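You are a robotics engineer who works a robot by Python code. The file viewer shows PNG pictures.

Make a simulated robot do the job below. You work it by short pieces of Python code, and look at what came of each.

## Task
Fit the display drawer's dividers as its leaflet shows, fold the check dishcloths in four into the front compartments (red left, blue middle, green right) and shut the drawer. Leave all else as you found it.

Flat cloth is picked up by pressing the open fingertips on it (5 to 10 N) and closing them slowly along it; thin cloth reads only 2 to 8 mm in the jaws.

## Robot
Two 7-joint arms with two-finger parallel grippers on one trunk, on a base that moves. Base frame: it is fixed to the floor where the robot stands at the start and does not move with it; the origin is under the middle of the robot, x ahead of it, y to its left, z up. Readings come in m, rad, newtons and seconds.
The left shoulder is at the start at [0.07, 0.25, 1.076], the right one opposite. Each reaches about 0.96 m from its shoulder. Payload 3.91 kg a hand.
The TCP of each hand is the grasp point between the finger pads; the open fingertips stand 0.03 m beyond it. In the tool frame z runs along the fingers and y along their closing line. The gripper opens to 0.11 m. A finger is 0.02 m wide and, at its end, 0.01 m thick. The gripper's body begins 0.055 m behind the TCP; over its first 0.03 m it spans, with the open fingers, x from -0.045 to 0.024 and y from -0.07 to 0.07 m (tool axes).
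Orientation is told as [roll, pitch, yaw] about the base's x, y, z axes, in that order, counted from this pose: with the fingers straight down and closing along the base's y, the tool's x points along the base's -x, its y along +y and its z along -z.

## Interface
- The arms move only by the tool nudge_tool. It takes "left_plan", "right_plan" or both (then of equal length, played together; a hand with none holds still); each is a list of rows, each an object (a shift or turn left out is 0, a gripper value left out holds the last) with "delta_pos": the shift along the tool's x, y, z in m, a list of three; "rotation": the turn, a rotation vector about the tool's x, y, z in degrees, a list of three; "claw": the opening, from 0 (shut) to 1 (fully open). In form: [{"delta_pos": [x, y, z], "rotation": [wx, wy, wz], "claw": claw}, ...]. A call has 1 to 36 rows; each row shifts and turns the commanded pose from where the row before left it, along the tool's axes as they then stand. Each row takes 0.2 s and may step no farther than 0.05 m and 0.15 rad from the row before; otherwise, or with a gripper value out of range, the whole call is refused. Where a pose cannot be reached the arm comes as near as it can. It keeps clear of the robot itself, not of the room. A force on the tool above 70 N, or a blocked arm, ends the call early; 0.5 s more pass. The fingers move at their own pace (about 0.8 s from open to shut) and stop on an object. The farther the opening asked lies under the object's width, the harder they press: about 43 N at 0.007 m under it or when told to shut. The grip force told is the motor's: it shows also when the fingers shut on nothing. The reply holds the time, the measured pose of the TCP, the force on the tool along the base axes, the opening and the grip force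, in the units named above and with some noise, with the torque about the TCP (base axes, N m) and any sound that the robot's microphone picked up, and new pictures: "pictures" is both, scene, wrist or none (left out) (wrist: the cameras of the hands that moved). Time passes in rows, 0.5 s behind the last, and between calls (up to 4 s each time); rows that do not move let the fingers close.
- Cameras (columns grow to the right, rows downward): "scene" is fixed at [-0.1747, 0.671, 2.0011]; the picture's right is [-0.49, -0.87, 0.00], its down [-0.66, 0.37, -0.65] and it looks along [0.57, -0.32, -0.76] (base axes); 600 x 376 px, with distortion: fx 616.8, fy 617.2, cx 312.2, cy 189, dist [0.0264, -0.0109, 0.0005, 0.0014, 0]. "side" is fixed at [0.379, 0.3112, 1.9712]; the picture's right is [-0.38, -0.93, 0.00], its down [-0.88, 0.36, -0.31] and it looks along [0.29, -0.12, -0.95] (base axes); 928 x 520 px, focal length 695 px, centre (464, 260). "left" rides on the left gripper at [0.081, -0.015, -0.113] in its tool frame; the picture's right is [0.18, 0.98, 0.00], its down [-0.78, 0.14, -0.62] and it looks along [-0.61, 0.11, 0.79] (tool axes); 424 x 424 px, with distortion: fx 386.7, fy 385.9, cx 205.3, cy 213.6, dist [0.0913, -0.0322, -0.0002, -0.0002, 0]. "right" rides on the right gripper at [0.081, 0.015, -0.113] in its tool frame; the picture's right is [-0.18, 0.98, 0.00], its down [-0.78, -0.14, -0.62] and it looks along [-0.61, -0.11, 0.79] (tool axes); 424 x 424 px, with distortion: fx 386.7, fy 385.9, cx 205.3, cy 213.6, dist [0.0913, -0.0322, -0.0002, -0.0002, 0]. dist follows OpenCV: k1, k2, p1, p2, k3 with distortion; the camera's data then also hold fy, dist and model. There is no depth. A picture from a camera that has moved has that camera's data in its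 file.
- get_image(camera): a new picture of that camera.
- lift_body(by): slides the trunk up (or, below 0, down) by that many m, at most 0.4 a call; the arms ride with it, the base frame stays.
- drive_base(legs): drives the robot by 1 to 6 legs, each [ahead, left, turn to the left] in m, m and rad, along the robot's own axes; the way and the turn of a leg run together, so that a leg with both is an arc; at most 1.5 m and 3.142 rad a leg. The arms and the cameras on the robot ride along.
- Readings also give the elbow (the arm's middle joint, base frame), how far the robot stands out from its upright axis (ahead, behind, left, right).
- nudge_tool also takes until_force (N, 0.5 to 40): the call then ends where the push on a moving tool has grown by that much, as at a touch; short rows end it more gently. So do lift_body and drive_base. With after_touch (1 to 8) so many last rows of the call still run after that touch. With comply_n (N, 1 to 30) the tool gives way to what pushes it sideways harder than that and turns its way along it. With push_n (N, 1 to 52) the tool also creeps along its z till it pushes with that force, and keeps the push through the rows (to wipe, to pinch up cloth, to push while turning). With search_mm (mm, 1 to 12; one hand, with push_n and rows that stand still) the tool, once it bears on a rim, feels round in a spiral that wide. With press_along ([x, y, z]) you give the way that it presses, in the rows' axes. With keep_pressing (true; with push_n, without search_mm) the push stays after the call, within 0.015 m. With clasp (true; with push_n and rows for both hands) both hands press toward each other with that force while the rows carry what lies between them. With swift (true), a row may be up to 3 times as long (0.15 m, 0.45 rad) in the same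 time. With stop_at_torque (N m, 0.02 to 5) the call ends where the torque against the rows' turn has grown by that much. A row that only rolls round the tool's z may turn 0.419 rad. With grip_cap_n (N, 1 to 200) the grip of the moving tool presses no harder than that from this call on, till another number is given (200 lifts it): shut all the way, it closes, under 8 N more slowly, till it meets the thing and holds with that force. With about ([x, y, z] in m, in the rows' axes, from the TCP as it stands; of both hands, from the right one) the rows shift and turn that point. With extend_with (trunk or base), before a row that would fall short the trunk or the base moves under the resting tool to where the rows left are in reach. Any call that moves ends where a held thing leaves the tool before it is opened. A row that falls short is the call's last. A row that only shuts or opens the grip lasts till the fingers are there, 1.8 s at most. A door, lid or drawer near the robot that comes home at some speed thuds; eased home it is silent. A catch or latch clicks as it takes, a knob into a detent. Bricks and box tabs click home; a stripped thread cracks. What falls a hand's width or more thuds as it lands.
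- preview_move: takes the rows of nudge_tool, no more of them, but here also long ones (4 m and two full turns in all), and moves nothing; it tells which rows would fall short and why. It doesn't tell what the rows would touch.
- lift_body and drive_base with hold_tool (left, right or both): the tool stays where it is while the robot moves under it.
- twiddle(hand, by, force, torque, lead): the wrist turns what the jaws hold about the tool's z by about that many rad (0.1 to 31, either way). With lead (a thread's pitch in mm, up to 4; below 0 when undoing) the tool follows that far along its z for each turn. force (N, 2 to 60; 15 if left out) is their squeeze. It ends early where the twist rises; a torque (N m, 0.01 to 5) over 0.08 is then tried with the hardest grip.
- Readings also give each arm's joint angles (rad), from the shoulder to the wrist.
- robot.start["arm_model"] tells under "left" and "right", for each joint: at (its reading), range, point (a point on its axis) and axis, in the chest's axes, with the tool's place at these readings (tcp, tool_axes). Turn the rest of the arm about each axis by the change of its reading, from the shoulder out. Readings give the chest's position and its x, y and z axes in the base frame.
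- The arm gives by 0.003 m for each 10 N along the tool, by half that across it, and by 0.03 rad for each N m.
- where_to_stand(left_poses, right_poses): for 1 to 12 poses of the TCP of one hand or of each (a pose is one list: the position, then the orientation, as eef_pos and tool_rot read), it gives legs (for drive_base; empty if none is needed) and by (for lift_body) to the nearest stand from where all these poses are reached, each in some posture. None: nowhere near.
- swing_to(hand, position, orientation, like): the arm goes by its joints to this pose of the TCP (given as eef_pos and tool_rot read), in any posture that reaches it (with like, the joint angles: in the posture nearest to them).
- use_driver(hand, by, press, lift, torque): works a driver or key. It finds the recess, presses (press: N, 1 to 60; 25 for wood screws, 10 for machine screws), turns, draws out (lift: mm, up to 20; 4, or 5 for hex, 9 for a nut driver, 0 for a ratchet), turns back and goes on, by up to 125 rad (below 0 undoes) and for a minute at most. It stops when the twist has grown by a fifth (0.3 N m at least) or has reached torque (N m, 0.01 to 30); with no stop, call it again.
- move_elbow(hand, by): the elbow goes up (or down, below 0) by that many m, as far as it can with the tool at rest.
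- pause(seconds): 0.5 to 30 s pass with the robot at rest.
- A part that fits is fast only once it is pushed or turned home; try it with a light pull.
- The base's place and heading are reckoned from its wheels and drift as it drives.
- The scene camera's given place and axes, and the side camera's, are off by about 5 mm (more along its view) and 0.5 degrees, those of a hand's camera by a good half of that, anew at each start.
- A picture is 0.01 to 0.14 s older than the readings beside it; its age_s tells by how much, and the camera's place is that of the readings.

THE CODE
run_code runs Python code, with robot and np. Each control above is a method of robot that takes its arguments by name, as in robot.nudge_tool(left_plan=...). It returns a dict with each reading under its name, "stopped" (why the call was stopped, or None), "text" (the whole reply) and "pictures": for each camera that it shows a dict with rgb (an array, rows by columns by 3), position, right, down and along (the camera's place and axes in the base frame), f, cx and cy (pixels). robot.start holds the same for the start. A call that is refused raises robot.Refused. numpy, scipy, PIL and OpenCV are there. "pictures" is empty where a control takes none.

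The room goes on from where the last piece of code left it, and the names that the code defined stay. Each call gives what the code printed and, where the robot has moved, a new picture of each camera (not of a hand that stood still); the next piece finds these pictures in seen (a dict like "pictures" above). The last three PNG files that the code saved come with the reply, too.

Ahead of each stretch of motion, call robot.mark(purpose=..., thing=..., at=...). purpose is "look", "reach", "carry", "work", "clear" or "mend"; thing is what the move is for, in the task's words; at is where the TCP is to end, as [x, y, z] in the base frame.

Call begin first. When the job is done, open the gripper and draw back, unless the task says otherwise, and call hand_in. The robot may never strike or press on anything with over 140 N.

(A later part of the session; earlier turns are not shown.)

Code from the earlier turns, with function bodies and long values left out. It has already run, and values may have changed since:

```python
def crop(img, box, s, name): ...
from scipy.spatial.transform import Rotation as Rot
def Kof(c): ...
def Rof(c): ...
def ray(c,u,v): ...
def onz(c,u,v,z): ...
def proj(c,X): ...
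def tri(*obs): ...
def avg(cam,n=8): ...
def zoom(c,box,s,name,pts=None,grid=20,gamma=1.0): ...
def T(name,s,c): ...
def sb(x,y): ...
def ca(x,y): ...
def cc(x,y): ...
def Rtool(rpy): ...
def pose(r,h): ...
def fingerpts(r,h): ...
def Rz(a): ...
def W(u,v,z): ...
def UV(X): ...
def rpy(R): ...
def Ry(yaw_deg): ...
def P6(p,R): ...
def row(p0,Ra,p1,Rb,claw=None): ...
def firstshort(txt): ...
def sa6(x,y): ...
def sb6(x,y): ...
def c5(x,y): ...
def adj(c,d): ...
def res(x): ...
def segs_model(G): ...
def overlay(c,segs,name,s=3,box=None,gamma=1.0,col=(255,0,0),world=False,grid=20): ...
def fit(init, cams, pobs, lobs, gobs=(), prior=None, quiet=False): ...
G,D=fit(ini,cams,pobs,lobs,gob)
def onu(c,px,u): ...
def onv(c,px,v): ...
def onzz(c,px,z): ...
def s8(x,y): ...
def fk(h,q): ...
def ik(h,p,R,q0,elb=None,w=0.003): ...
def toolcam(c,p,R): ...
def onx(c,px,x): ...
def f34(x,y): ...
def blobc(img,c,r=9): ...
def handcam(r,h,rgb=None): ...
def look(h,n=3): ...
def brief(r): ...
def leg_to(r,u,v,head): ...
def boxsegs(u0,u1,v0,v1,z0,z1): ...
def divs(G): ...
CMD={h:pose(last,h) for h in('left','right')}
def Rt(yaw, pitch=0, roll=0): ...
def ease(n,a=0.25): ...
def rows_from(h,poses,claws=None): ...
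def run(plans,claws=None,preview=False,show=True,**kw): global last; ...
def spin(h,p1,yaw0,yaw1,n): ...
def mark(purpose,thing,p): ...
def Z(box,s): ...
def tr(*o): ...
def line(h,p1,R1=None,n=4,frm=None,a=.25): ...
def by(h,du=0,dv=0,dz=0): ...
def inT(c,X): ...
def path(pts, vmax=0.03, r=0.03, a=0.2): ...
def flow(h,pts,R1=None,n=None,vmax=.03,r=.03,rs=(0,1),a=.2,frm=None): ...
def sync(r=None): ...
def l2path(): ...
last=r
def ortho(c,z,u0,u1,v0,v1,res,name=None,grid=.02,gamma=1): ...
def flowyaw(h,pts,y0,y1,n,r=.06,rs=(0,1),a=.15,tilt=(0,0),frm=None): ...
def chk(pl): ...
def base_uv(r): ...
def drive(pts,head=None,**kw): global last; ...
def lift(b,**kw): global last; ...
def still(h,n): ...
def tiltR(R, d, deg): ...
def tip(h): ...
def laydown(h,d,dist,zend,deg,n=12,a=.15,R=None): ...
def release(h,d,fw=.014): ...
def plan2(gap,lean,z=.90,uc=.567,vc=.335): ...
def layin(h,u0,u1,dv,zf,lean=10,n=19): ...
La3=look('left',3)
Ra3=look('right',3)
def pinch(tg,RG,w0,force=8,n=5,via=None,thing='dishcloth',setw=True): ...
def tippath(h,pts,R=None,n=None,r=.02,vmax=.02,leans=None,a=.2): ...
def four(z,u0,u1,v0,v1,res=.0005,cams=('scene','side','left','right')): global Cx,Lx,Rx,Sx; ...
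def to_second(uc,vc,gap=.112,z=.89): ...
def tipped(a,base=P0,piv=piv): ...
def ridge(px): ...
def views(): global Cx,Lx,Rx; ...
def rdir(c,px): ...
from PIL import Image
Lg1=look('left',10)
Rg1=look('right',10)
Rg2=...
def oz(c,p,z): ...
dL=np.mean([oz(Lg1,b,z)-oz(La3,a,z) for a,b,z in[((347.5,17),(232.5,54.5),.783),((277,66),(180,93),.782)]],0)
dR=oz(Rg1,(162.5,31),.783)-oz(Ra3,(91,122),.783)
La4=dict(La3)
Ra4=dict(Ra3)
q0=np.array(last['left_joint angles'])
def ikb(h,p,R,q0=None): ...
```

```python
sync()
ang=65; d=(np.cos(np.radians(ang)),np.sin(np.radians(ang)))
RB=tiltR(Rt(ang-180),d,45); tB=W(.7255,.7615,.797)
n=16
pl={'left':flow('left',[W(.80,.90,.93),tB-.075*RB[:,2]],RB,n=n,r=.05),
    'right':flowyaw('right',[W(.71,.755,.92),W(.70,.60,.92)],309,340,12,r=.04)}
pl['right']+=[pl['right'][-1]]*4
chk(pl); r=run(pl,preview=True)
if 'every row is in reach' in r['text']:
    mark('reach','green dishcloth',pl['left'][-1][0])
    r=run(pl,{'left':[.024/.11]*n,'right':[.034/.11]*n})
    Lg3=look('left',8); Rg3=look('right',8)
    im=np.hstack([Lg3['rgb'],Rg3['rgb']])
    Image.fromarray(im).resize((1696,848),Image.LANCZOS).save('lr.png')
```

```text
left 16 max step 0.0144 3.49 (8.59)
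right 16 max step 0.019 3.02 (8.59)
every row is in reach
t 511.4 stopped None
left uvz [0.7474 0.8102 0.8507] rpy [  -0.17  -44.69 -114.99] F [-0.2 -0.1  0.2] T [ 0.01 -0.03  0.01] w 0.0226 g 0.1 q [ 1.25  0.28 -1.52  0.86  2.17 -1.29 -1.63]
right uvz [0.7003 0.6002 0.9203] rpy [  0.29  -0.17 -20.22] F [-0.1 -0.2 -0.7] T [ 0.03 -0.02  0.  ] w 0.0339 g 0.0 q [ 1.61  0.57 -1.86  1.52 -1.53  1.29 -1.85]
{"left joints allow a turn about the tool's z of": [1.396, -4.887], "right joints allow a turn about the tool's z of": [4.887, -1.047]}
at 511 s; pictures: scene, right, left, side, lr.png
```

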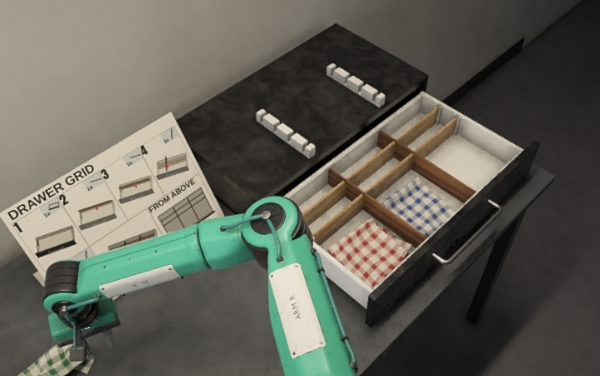

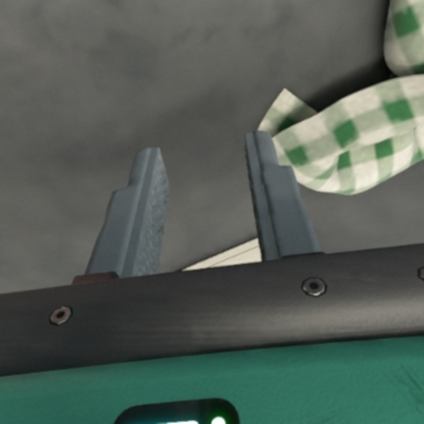

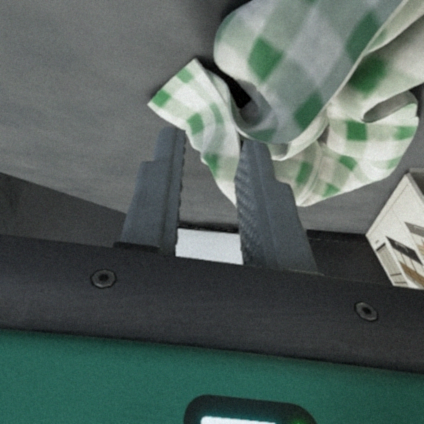

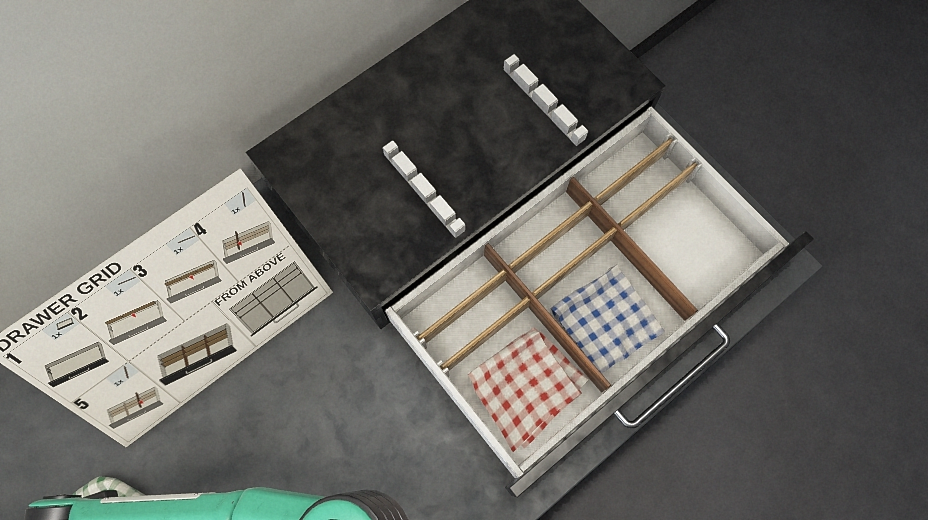

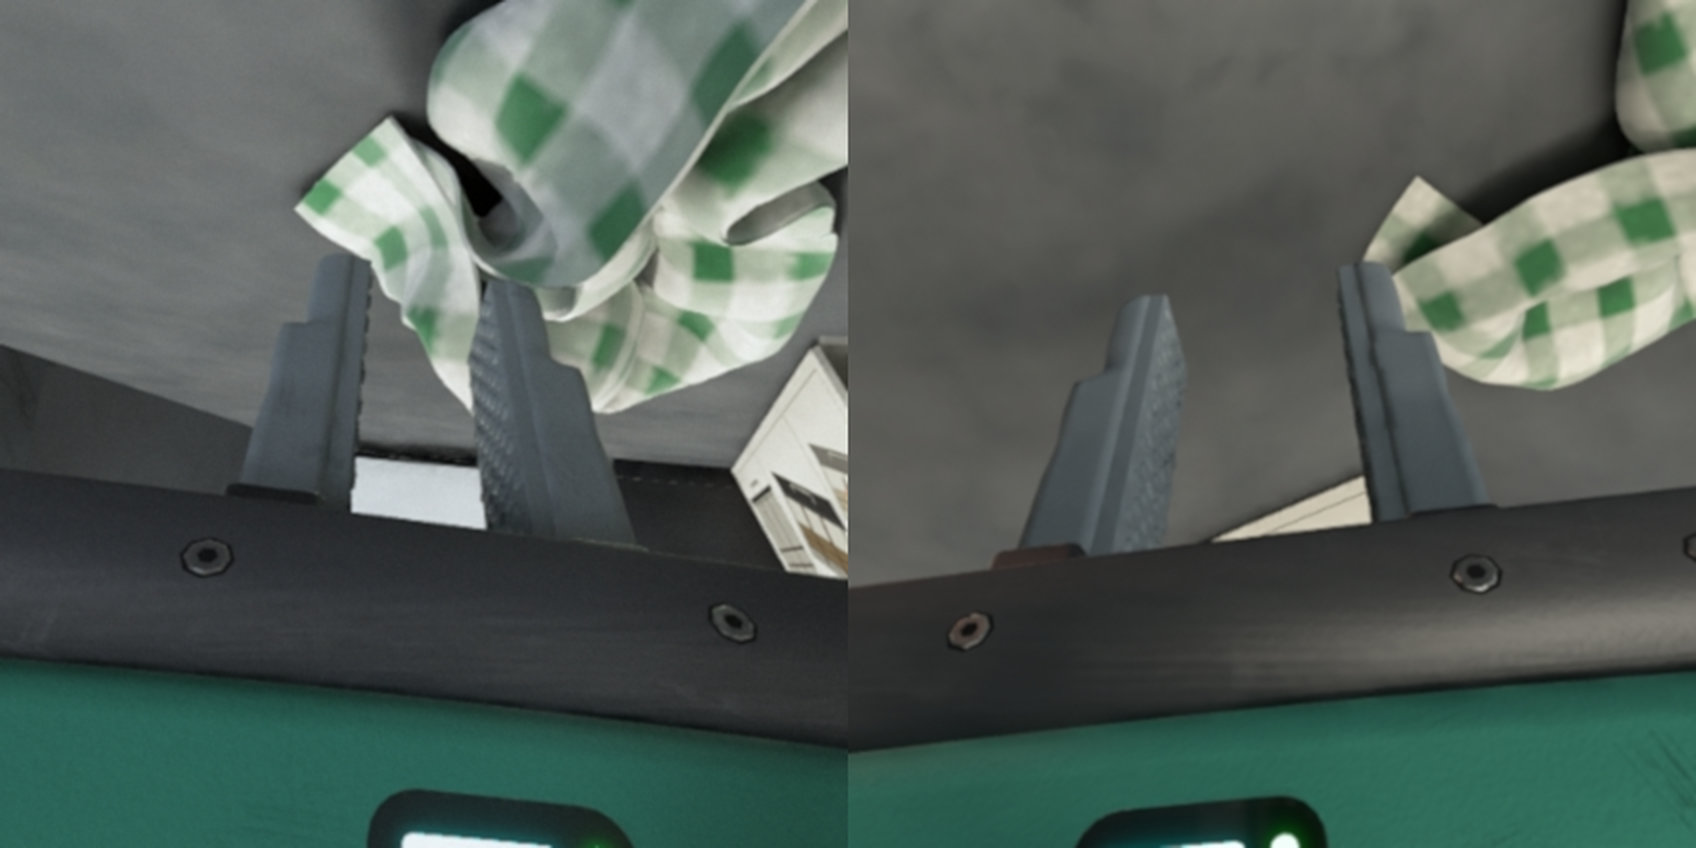

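```python
def proj(c,X):
    Y=(np.atleast_2d(X)-c['position'])@Rof(c).T; x=Y[:,0]/Y[:,2]; y=Y[:,1]/Y[:,2]; r2=x*x+y*y; k=c.get('dist',np.zeros(5)); f=1+k[0]*r2+k[1]*r2*r2
    return np.stack([c['f']*x*f+c['cx'],c.get('fy',c['f'])*y*f+c['cy']],1)
E=[(0.7192,0.7833,0.783),(0.7298,0.7759,0.7996),(0.7356,0.7715,0.8099),(0.7418,0.7645,0.8242),(0.7426,0.7578,0.8335),(0.7255,0.759,0.7977),(0.7256,0.7555,0.825)]
zoom(Lg3,(140,40,330,220),6,'z.png',pts=proj(Lg3,[W(*e) for e in E]),grid=10,gamma=1.2)
for n_,a,b in [('B',(196,59),(232.5,54.5)),('vert',(148,104),(180,93)),('g1',(185,76),(219.5,68)),('sq',(307,115),(313,38)),('sq2',(264,54),(292,28))]:
    print(n_,tr((Lg3,a),(Lg1,b)))
```

```text
B (array([0.7204, 0.7821, 0.7808]), [0.0012, 0.0012])
vert (array([0.6758, 0.7388, 0.783 ]), [0.0001, 0.0001])
g1 (array([0.7104, 0.7685, 0.7817]), [0.0007, 0.0007])
sq (array([0.7767, 0.8171, 0.8231]), [0.0009, 0.0009])
sq2 (array([0.7616, 0.8178, 0.8024]), [0.0002, 0.0002])
at 511 s; pictures: z.png
```

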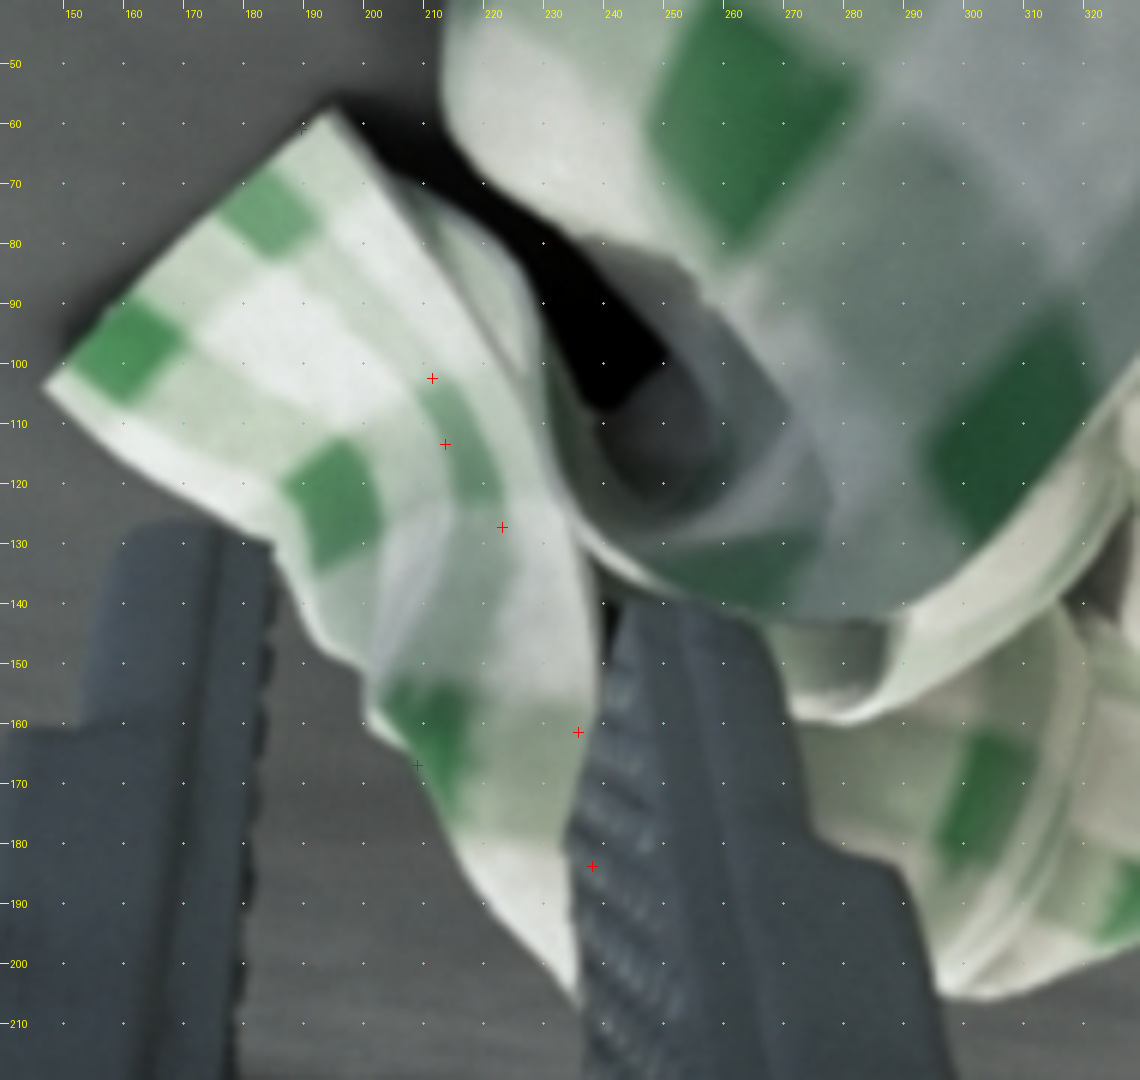

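```python
pl={'left':tippath('left',[W(.735,.773,.830),W(.7285,.7610,.802)],RB,n=8,r=.008)}
chk(pl); mark('reach','green dishcloth',pl['left'][-1][0])
r=run(pl,{'left':[.028/.11]*8})
Lg4=look('left',8); zoom(Lg4,(110,40,340,270),4.5,'z.png',grid=20,gamma=1.0)
```

```text
left 8 max step 0.0073 0.0 (8.59)
t 513.3 stopped None
left uvz [0.7373 0.7807 0.8233] rpy [  -0.52  -45.21 -114.82] F [-0.3  0.3  0.2] T [-0.01 -0.05  0.05] w 0.0275 g 0.2 q [ 1.22  0.23 -1.55  0.83  2.18 -1.25 -1.64]
right uvz [0.6998 0.6    0.9204] rpy [  0.4   -0.29 -20.22] F [-0.2 -0.2 -0.7] T [ 0.01 -0.03  0.  ] w 0.0339 g 0.0 q [ 1.61  0.57 -1.86  1.53 -1.53  1.3  -1.84]
{"left joints allow a turn about the tool's z of": [1.396, -4.887]}
at 513 s; pictures: scene, left, side, z.png
```

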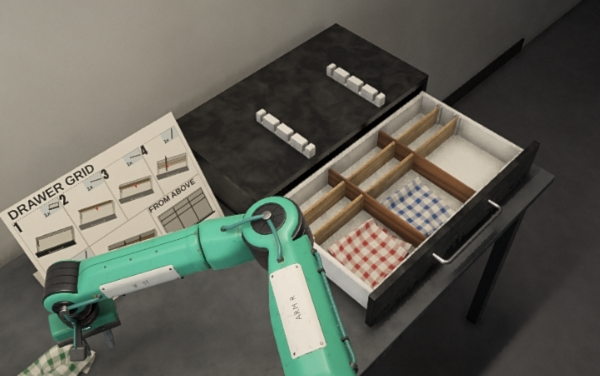

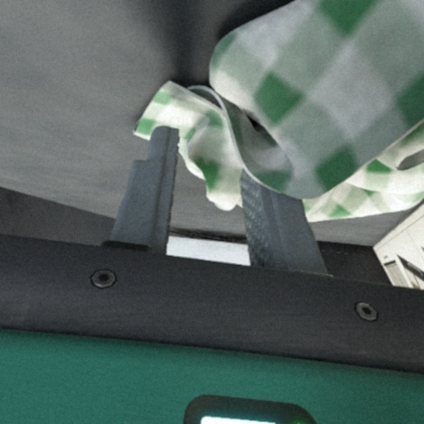

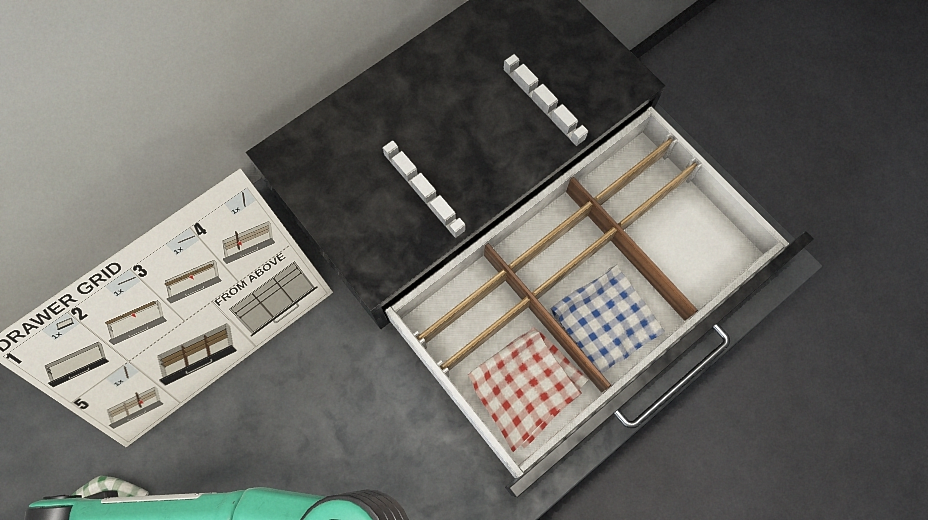

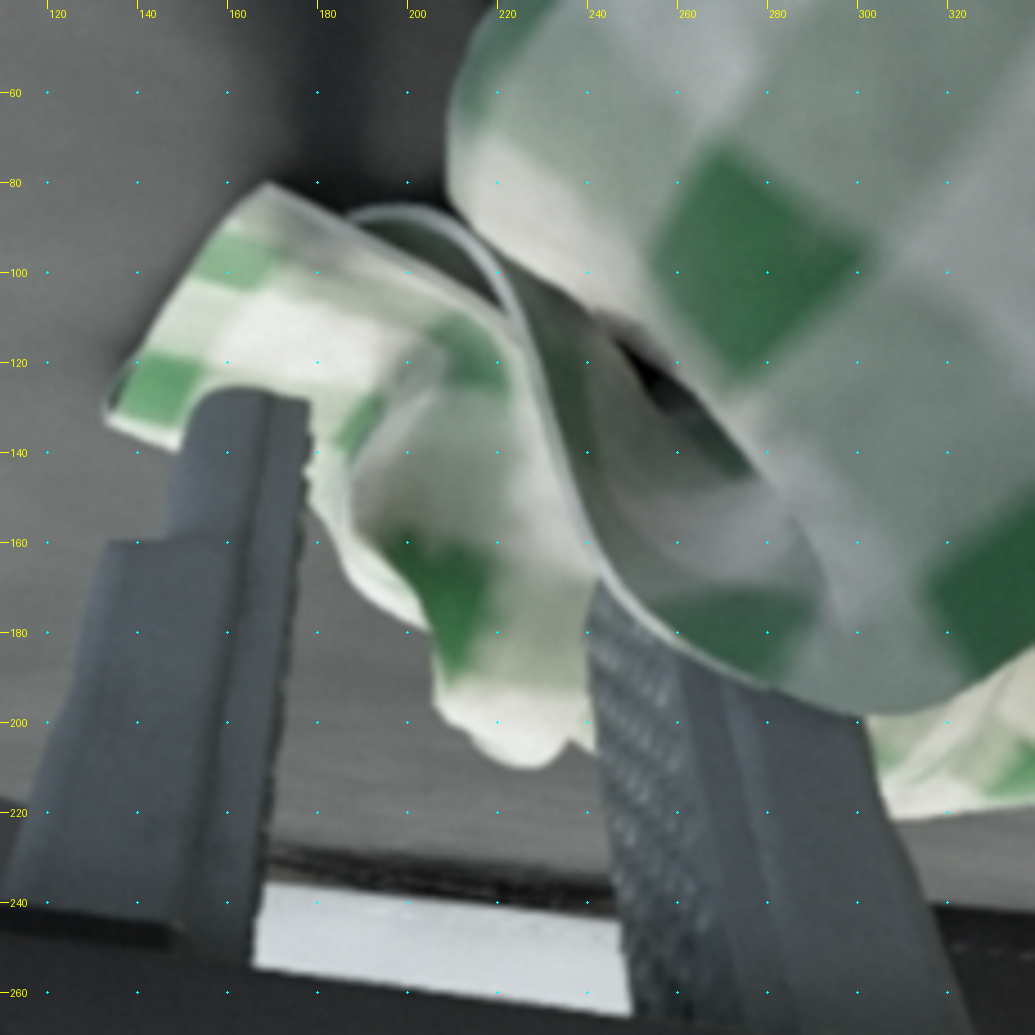

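```python
E2=[]
for a,b in [((196,59),(232.5,54.5)),((148,104),(180,93)),((216,113),(234,87)),((195,123),(210.5,105)),((211,163),(235,102)),((226,102),(243,71)),((234,128),(249,81)),((239,157),(255,95))]:
    X,e=tr((Lg3,a),(Lg1,b)); E2.append(X); 
    print(X,e,'tool',np.round(Lg4['R'].T@(W(*X)-Lg4['p']),4),np.round(proj(Lg4,W(*X))[0]))
fc=[Lg4['p']+Lg4['R']@np.array([x,y,.03]) for x in(-.01,.01) for y in(-.014,.014)]
print(np.round(proj(Lg4,fc)))
zoom(Lg4,(110,40,340,270),4.5,'z.png',pts=list(proj(Lg4,[W(*e) for e in E2]))+list(proj(Lg4,fc)),grid=20)
Rg4=look('right',6); zoom(Rg4,(240,0,424,220),4,'b.png')
```

```text
[0.7204 0.7821 0.7808] [0.0012, 0.0012] tool [ 0.0261 -0.015   0.0345] [184.  82.]
[0.6758 0.7388 0.783 ] [0.0001, 0.0001] tool [-0.0163 -0.037   0.0744] [133. 128.]
[0.726  0.7587 0.797 ] [0.0006, 0.0006] tool [ 0.0013 -0.0001  0.0364] [211. 145.]
[0.707  0.7366 0.7938] [0.0001, 0.0001] tool [-0.0162 -0.0079  0.0587] [188. 152.]
[0.726  0.7547 0.8225] [0.0001, 0.0001] tool [-0.0194  0.0014  0.0211] [205. 205.]
[0.733  0.7734 0.797 ] [0.0029, 0.0029] tool [ 0.0127 -0.      0.0249] [217. 133.]
[0.7381 0.7696 0.8085] [0.0022, 0.0022] tool [0.0036 0.0061 0.0176] [228. 165.]
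[0.7425 0.7636 0.8215] [0.0003, 0.0003] tool [-0.0081  0.0126  0.0111] [239. 202.]
[[174. 170.]
 [238. 180.]
 [180. 127.]
 [249. 139.]]
at 513 s; pictures: z.png, b.png
```

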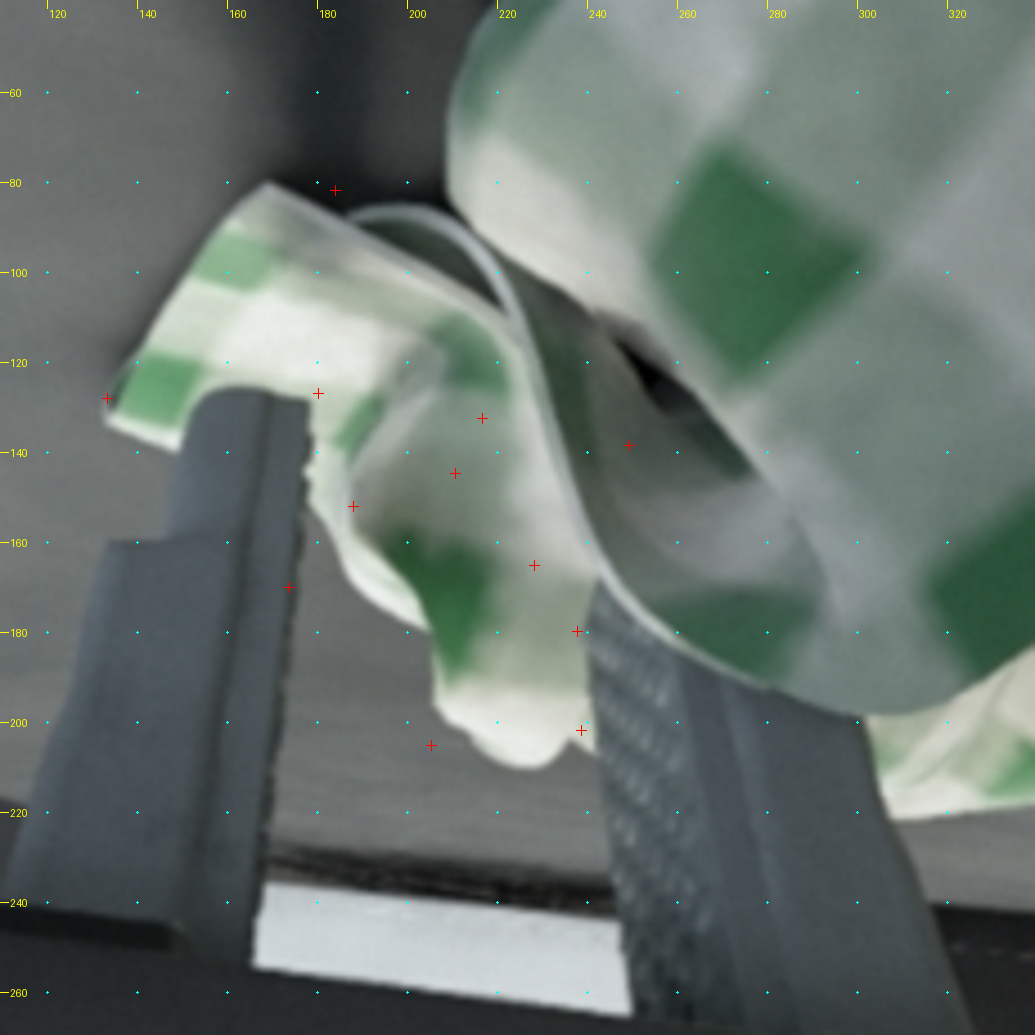

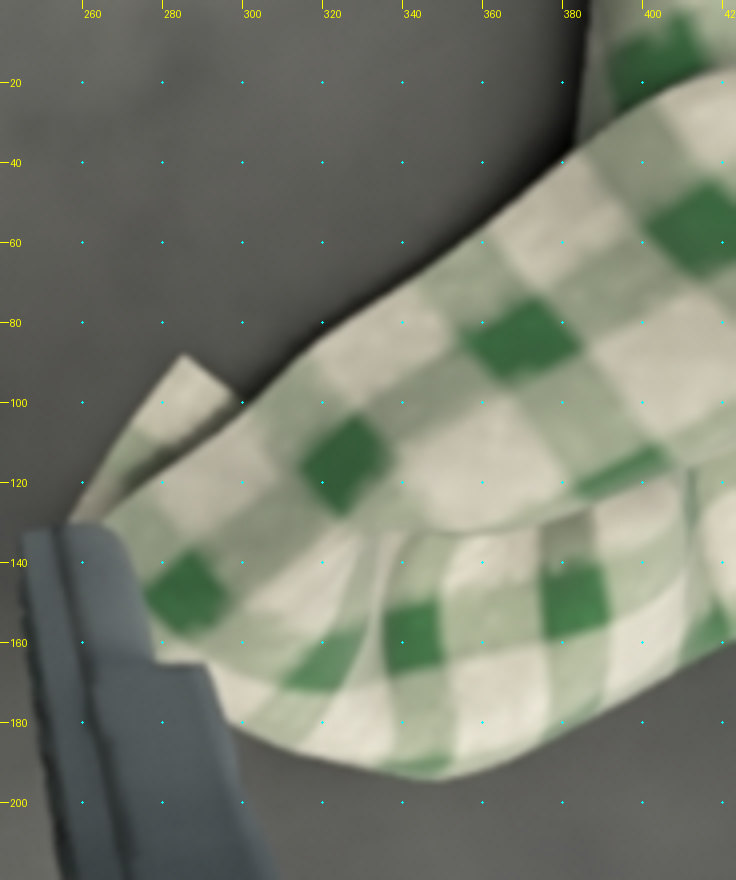

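```python
t0=tip('left'); Y=RB[:,1]; Z=RB[:,2]
pl={'left':tippath('left',[t0-.022*Z+[0,0,.008]+.003*Y],RB,n=5)}
mark('mend','green dishcloth',pl['left'][-1][0])
r=run(pl,{'left':[None,None,.034/.11,.038/.11,None]})
Lg5=look('left',8); zoom(Lg5,(110,20,340,260),4.5,'z.png',pts=list(proj(Lg5,[W(*e) for e in E2])),grid=20,gamma=1.0)
```

```text
t 514.8 stopped None
left uvz [0.7461 0.7939 0.8467] rpy [  -0.63  -45.21 -114.82] F [ 0.1  0.3 -0.1] T [-0.04  0.    0.  ] w 0.0376 g 0.0 q [ 1.25  0.25 -1.53  0.83  2.18 -1.29 -1.63]
right uvz [0.6998 0.6    0.9203] rpy [  0.4   -0.29 -20.22] F [ 0.  -0.2 -0.5] T [0.02 0.   0.  ] w 0.0339 g 0.0 q [ 1.61  0.57 -1.86  1.53 -1.53  1.3  -1.84]
{"left joints allow a turn about the tool's z of": [1.396, -4.887]}
at 515 s; pictures: scene, left, side, z.png
```

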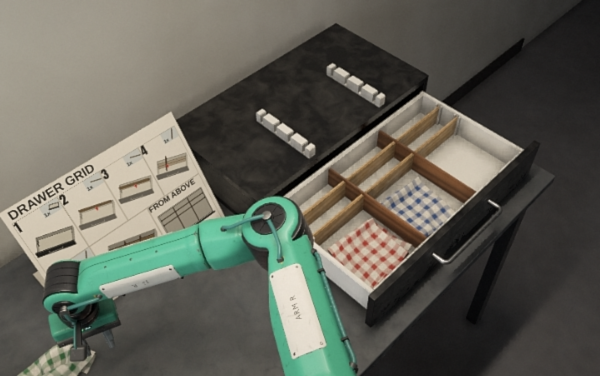

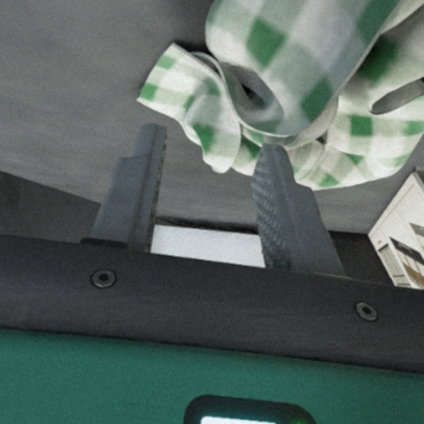

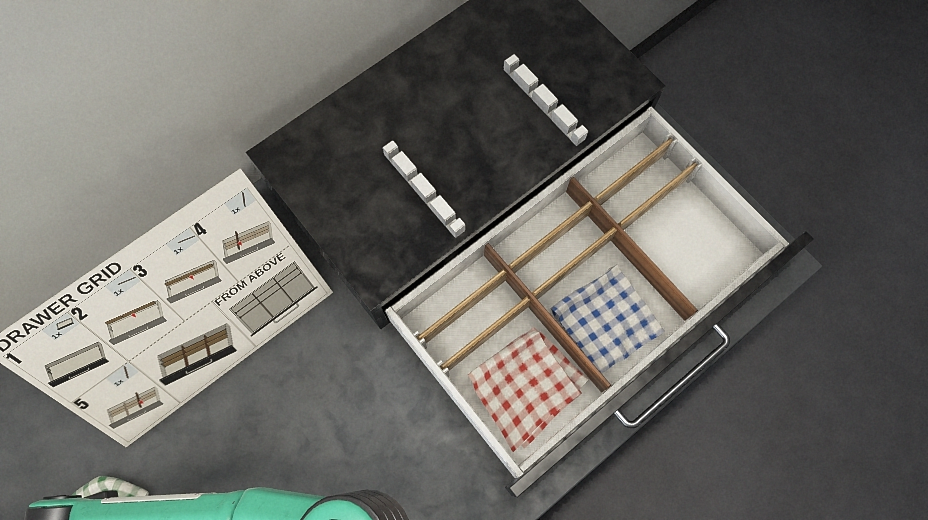

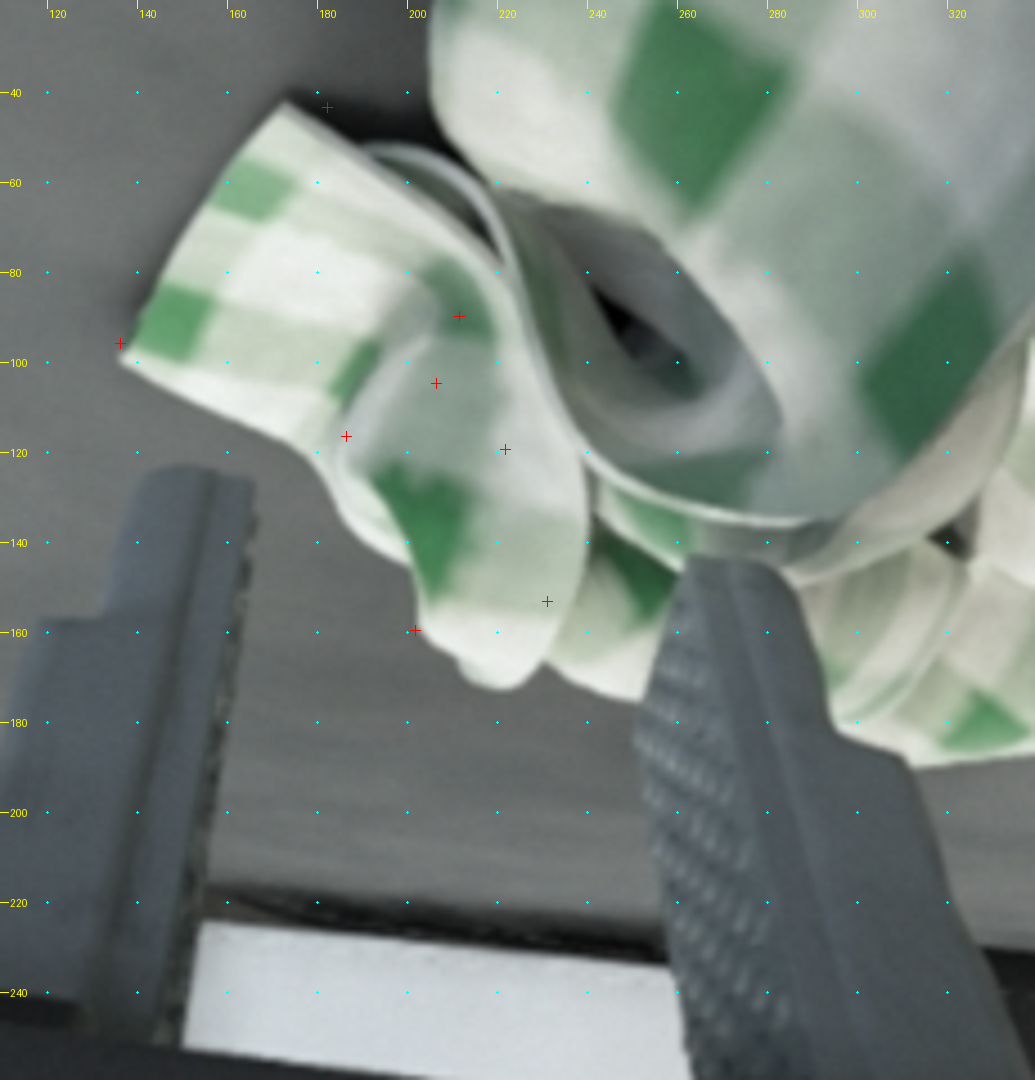

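```python
for n_,a,b in [('B',(169,80),(172.5,42)),('g1',(163,98),(165,62)),('g9',(214,117),(212,86)),('g8top',(209,192),(205,154)),('g8',(208,168),(204,132)),('s68in',(222,193),(220,156)),('s56in',(228,166),(227,133)),('und5',(270,180),(260,127)),('cross',(187,88),(190,53)),('sq2',(275,99),(264,41))]:
    X,e=tr((Lg4,a),(Lg5,b)); print(n_,X,e,'tool',np.round(Lg5['R'].T@(W(*X)-Lg5['p']),4))
Rg5=look('right',6); zoom(Rg5,(240,0,424,220),4,'b.png')
```

```text
B [0.7162 0.7844 0.7813] [0.0008, 0.0008] tool [ 0.0317 -0.0226  0.0619]
g1 [0.706  0.7684 0.7807] [0.0003, 0.0003] tool [ 0.0189 -0.025   0.0756]
g9 [0.7142 0.7246 0.7708] [0.0004, 0.0004] tool [0.0003 0.0011 0.1082]
g8top [0.7176 0.7282 0.8116] [0.0002, 0.0002] tool [-0.0254  0.0024  0.0761]
g8 [0.7159 0.7299 0.7998] [0.0002, 0.0002] tool [-0.0164  0.0002  0.0839]
s68in [0.7224 0.7188 0.8097] [0.0006, 0.0006] tool [-0.0286  0.0107  0.0819]
s56in [0.7209 0.7079 0.7921] [0.001, 0.001] tool [-0.0235  0.0142  0.1018]
und5 [0.757  0.7798 0.8158] [0.0004, 0.0004] tool [0.0163 0.016  0.028 ]
cross [0.7164 0.7669 0.7758] [0.0011, 0.0011] tool [ 0.0245 -0.0149  0.0768]
sq2 [0.7623 0.8152 0.803 ] [0.0008, 0.0008] tool [0.0495 0.0059 0.0127]
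at 515 s; pictures: b.png
```

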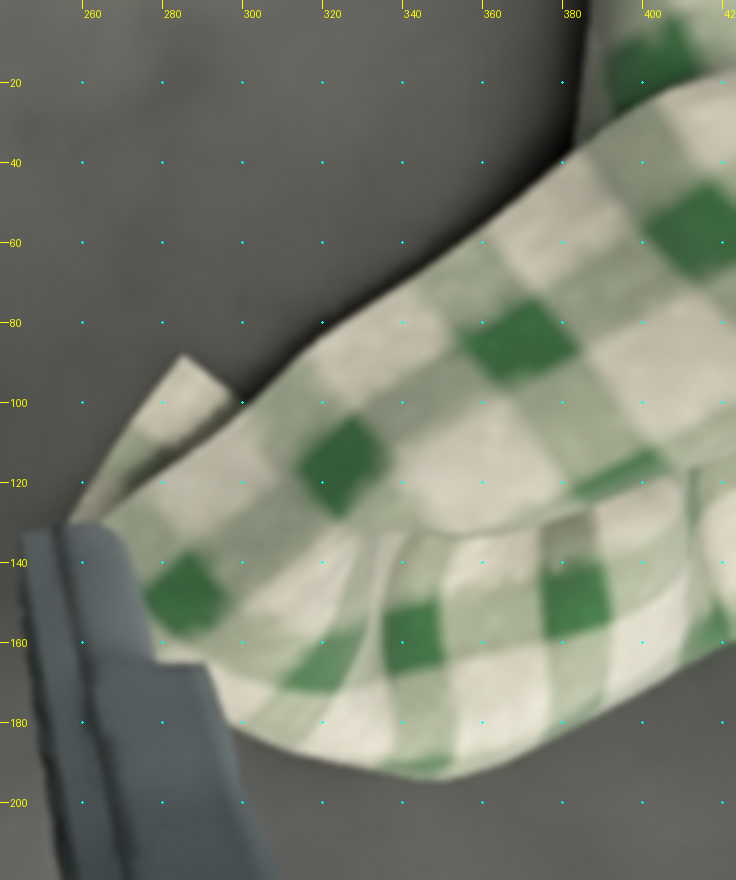

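```python
def alongray(c,px,ds):
    d=rdir(c,px); return [UV(c['position']+d*k) for k in ds]
for n_,px in [('g9',(212,86)),('g8',(204,136)),('s26',(214,74)),('s38',(227,94)),('s56',(239,134)),('s68',(235,156)),('s80',(224,171))]:
    d=rdir(Lg5,px); out=[]
    for v in (.775,.765,.755,.745,.735):
        k=(v-UV(Lg5['position'])[1])/UV(d)[1]; X=UV(Lg5['position']+d*k); out.append(X)
    print(n_,*out, np.round([np.linalg.norm(x-[.7162,.7844,.781]) for x in out],3))
```

```text
g9 [0.7336 0.775  0.7961] [0.7298 0.765  0.7911] [0.7261 0.755  0.7861] [0.7223 0.745  0.781 ] [0.7185 0.735  0.776 ] [0.025 0.026 0.031 0.04  0.05 ]
g8 [0.7331 0.775  0.8181] [0.7293 0.765  0.8145] [0.7255 0.755  0.811 ] [0.7217 0.745  0.8074] [0.718  0.735  0.8039] [0.042 0.041 0.043 0.048 0.054]
s26 [0.7337 0.775  0.7908] [0.73   0.765  0.7854] [0.7262 0.755  0.78  ] [0.7225 0.745  0.7746] [0.7187 0.735  0.7692] [0.022 0.024 0.031 0.04  0.051]
s38 [0.7407 0.775  0.7998] [0.7374 0.765  0.795 ] [0.7341 0.755  0.7902] [0.7308 0.745  0.7854] [0.7276 0.735  0.7806] [0.032 0.032 0.036 0.042 0.051]
s56 [0.7481 0.775  0.8169] [0.7453 0.765  0.8133] [0.7425 0.755  0.8096] [0.7397 0.745  0.806 ] [0.737  0.735  0.8024] [0.049 0.048 0.049 0.052 0.058]
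s68 [0.7476 0.775  0.8262] [0.7448 0.765  0.8232] [0.742  0.755  0.8202] [0.7392 0.745  0.8172] [0.7364 0.735  0.8142] [0.056 0.055 0.055 0.058 0.063]
s80 [0.7438 0.775  0.8326] [0.7408 0.765  0.8301] [0.7377 0.755  0.8275] [0.7346 0.745  0.8249] [0.7316 0.735  0.8224] [0.059 0.058 0.059 0.062 0.066]
at 515 s; pictures: none, as the robot has not moved
```

```python
sync()
pl={'left':flow('left',[W(.742,.78,.885),W(.735,.745,.905)],Rt(-90),n=9,r=.03)}
chk(pl); r=run(pl,preview=True)
if 'every row is in reach' in r['text']:
    mark('reach','green dishcloth',pl['left'][-1][0])
    r=run(pl,{'left':[.03/.11]*9})
    Lg6=look('left',8); zoom(Lg6,(110,20,340,260),4.5,'z.png',grid=20,gamma=1.1)
    Sx=adj(avg('side',4),D['S']); Cx=adj(avg('scene',4),D['C'])
```

```text
left 9 max step 0.011 7.11 (8.59)
every row is in reach
t 516.9 stopped None
left uvz [0.7348 0.7441 0.9059] rpy [  0.52   0.   -90.01] F [ 0.1 -0.1  0.1] T [0. 0. 0.] w 0.0296 g 0.0 q [ 1.61  0.07 -1.96  1.11  1.77 -1.24 -0.56]
right uvz [0.6997 0.5994 0.9201] rpy [  0.4   -0.17 -20.22] F [ 0.  -0.2 -0.9] T [0.03 0.   0.  ] w 0.0339 g 0.1 q [ 1.61  0.57 -1.86  1.53 -1.53  1.29 -1.84]
{"left joints allow a turn about the tool's z of": [2.443, -3.665]}
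at 517 s; pictures: scene, left, side, z.png
```

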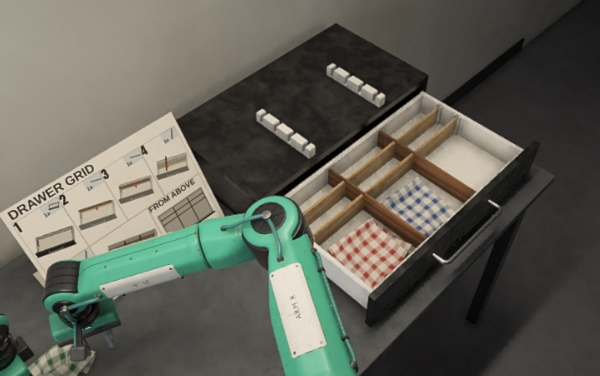

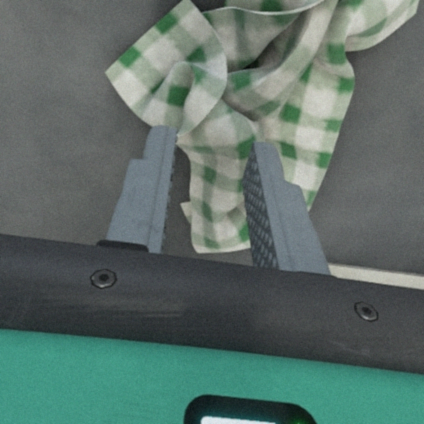

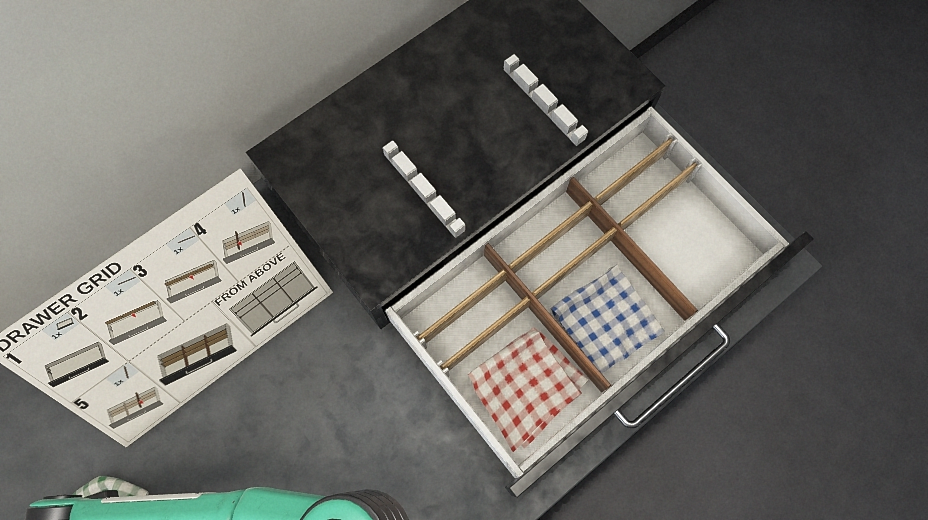

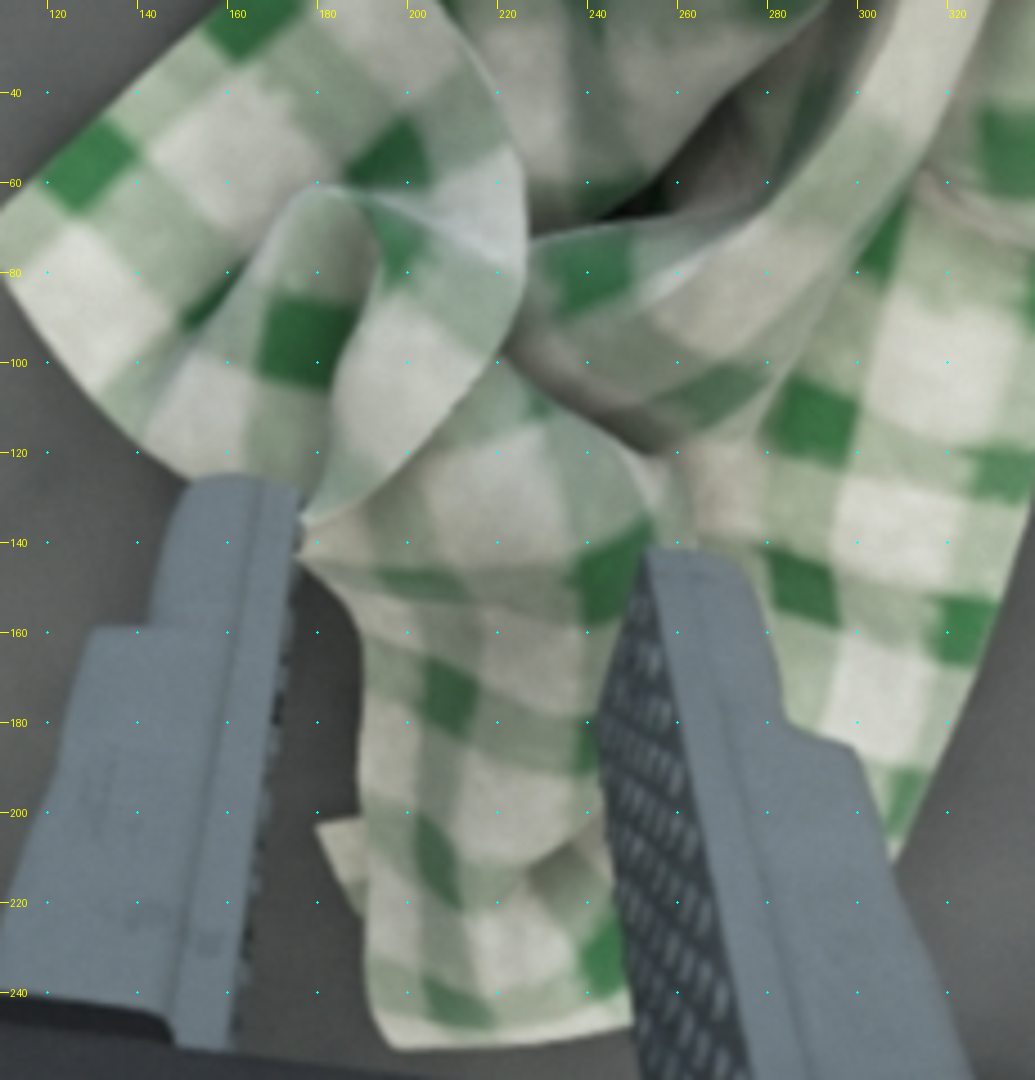

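```python
Rg6=look('right',6)
for n_,a,b in [('B',(190,-1),(172.5,42)),('g1',(166,22),(165,62)),('vert',(106,70),(136,99)),('g9',(197,53),(212,86)),('g8',(197,72),(204,136)),('s26',(217,36),(214,74)),('s38',(224,52),(227,94)),('s56',(226,79),(239,134)),('s68',(220,97),(235,156)),('s86',(196,126),(217,172))]:
    X,e=tr((Lg6,a),(Lg5,b)); print(n_,X,e)
zoom(Rg6,(240,0,424,220),4,'b.png')
for n_,a,b in [('g3',(211,242),(286,149)),('g4',(207,210),(325,116)),('g5',(209,175),(371,84)),('g6',(202,149),(415,57)),('A',(180,203),(285,88))]:
    print(n_,tr((Lg6,a),(Rg6,b)))
ortho(Lg6,.82,.66,.80,.66,.82,.00016,'a.png',grid=.01)
```

```text
B [0.7175 0.7827 0.7809] [0.0012, 0.0012]
g1 [0.707  0.7692 0.7813] [0.0002, 0.0002]
vert [0.6759 0.7385 0.7848] [0.0, 0.0]
g9 [0.7267 0.7579 0.7874] [0.0004, 0.0004]
g8 [0.7264 0.756  0.8115] [0.0005, 0.0005]
s26 [0.7338 0.7699 0.7888] [0.0019, 0.0019]
s38 [0.7388 0.7641 0.7952] [0.0017, 0.0017]
s56 [0.7425 0.7543 0.8095] [0.0002, 0.0002]
s68 [0.7403 0.7476 0.818 ] [0.0003, 0.0003]
s86 [0.7288 0.7323 0.823 ] [0.0018, 0.0018]
g3 (array([0.7617, 0.6266, 0.8004]), [0.0037, 0.0037])
g4 (array([0.753 , 0.6563, 0.7999]), [0.0034, 0.0034])
g5 (array([0.7485, 0.6858, 0.7995]), [0.0027, 0.0027])
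g6 (array([0.7405, 0.7084, 0.8083]), [0.0035, 0.0035])
A (array([0.7345, 0.6415, 0.7756]), [0.0031, 0.0031])
at 517 s; pictures: b.png, a.png
```

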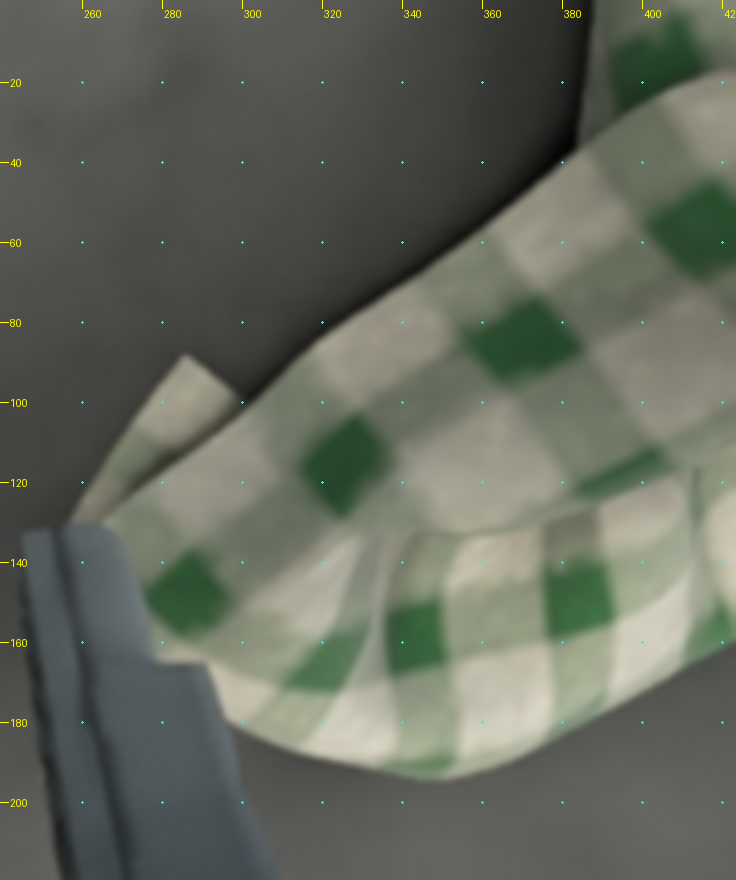

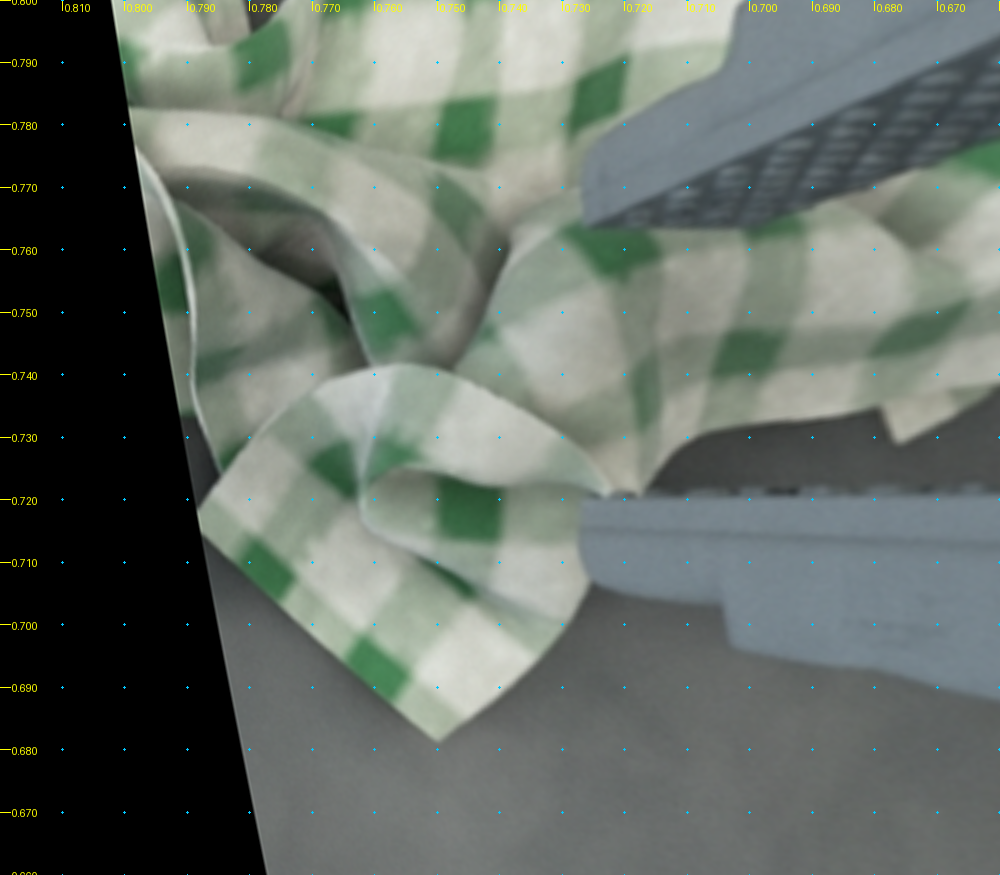

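```python
sync()
RT=tiltR(Rt(-120),(.87,-.5),20); tT=W(.7305,.7455,.806)
pl={'left':tippath('left',[tT-.035*RT[:,2],tT],RT,n=9,r=.015)}
# finish the turn before the last stretch
pl['left']=[(p,R) for p,R in tippath('left',[tT-.032*RT[:,2]],RT,n=7)]
pl['left']+=line('left',tT-.03*RT[:,2],RT,n=5,frm=pl['left'][-1])
chk(pl); r=run(pl,preview=True)
if 'every row is in reach' in r['text']:
    mark('reach','green dishcloth',pl['left'][-1][0])
    r=run(pl,{'left':[.032/.11]*12})
    Lg7=look('left',8); zoom(Lg7,(110,40,340,270),4.5,'z.png',grid=20,gamma=1.1)
```

```text
left 12 max step 0.0084 6.34 (8.59)
every row is in reach
t 520.6 stopped None
left uvz [0.7411 0.7386 0.8337] rpy [ -20.     -0.23 -119.69] F [0.2 0.  0. ] T [-0.02  0.02  0.02] w 0.0296 g 0.0 q [ 1.36 -0.26 -1.91  0.35  1.81 -1.62 -1.47]
right uvz [0.6997 0.599  0.9201] rpy [  0.4   -0.17 -20.22] F [-0.2 -0.4 -1. ] T [ 0.04 -0.03  0.  ] w 0.0339 g 0.0 q [ 1.61  0.57 -1.86  1.53 -1.53  1.29 -1.84]
{"left joints allow a turn about the tool's z of": [1.396, -4.538]}
at 521 s; pictures: scene, left, side, z.png
```

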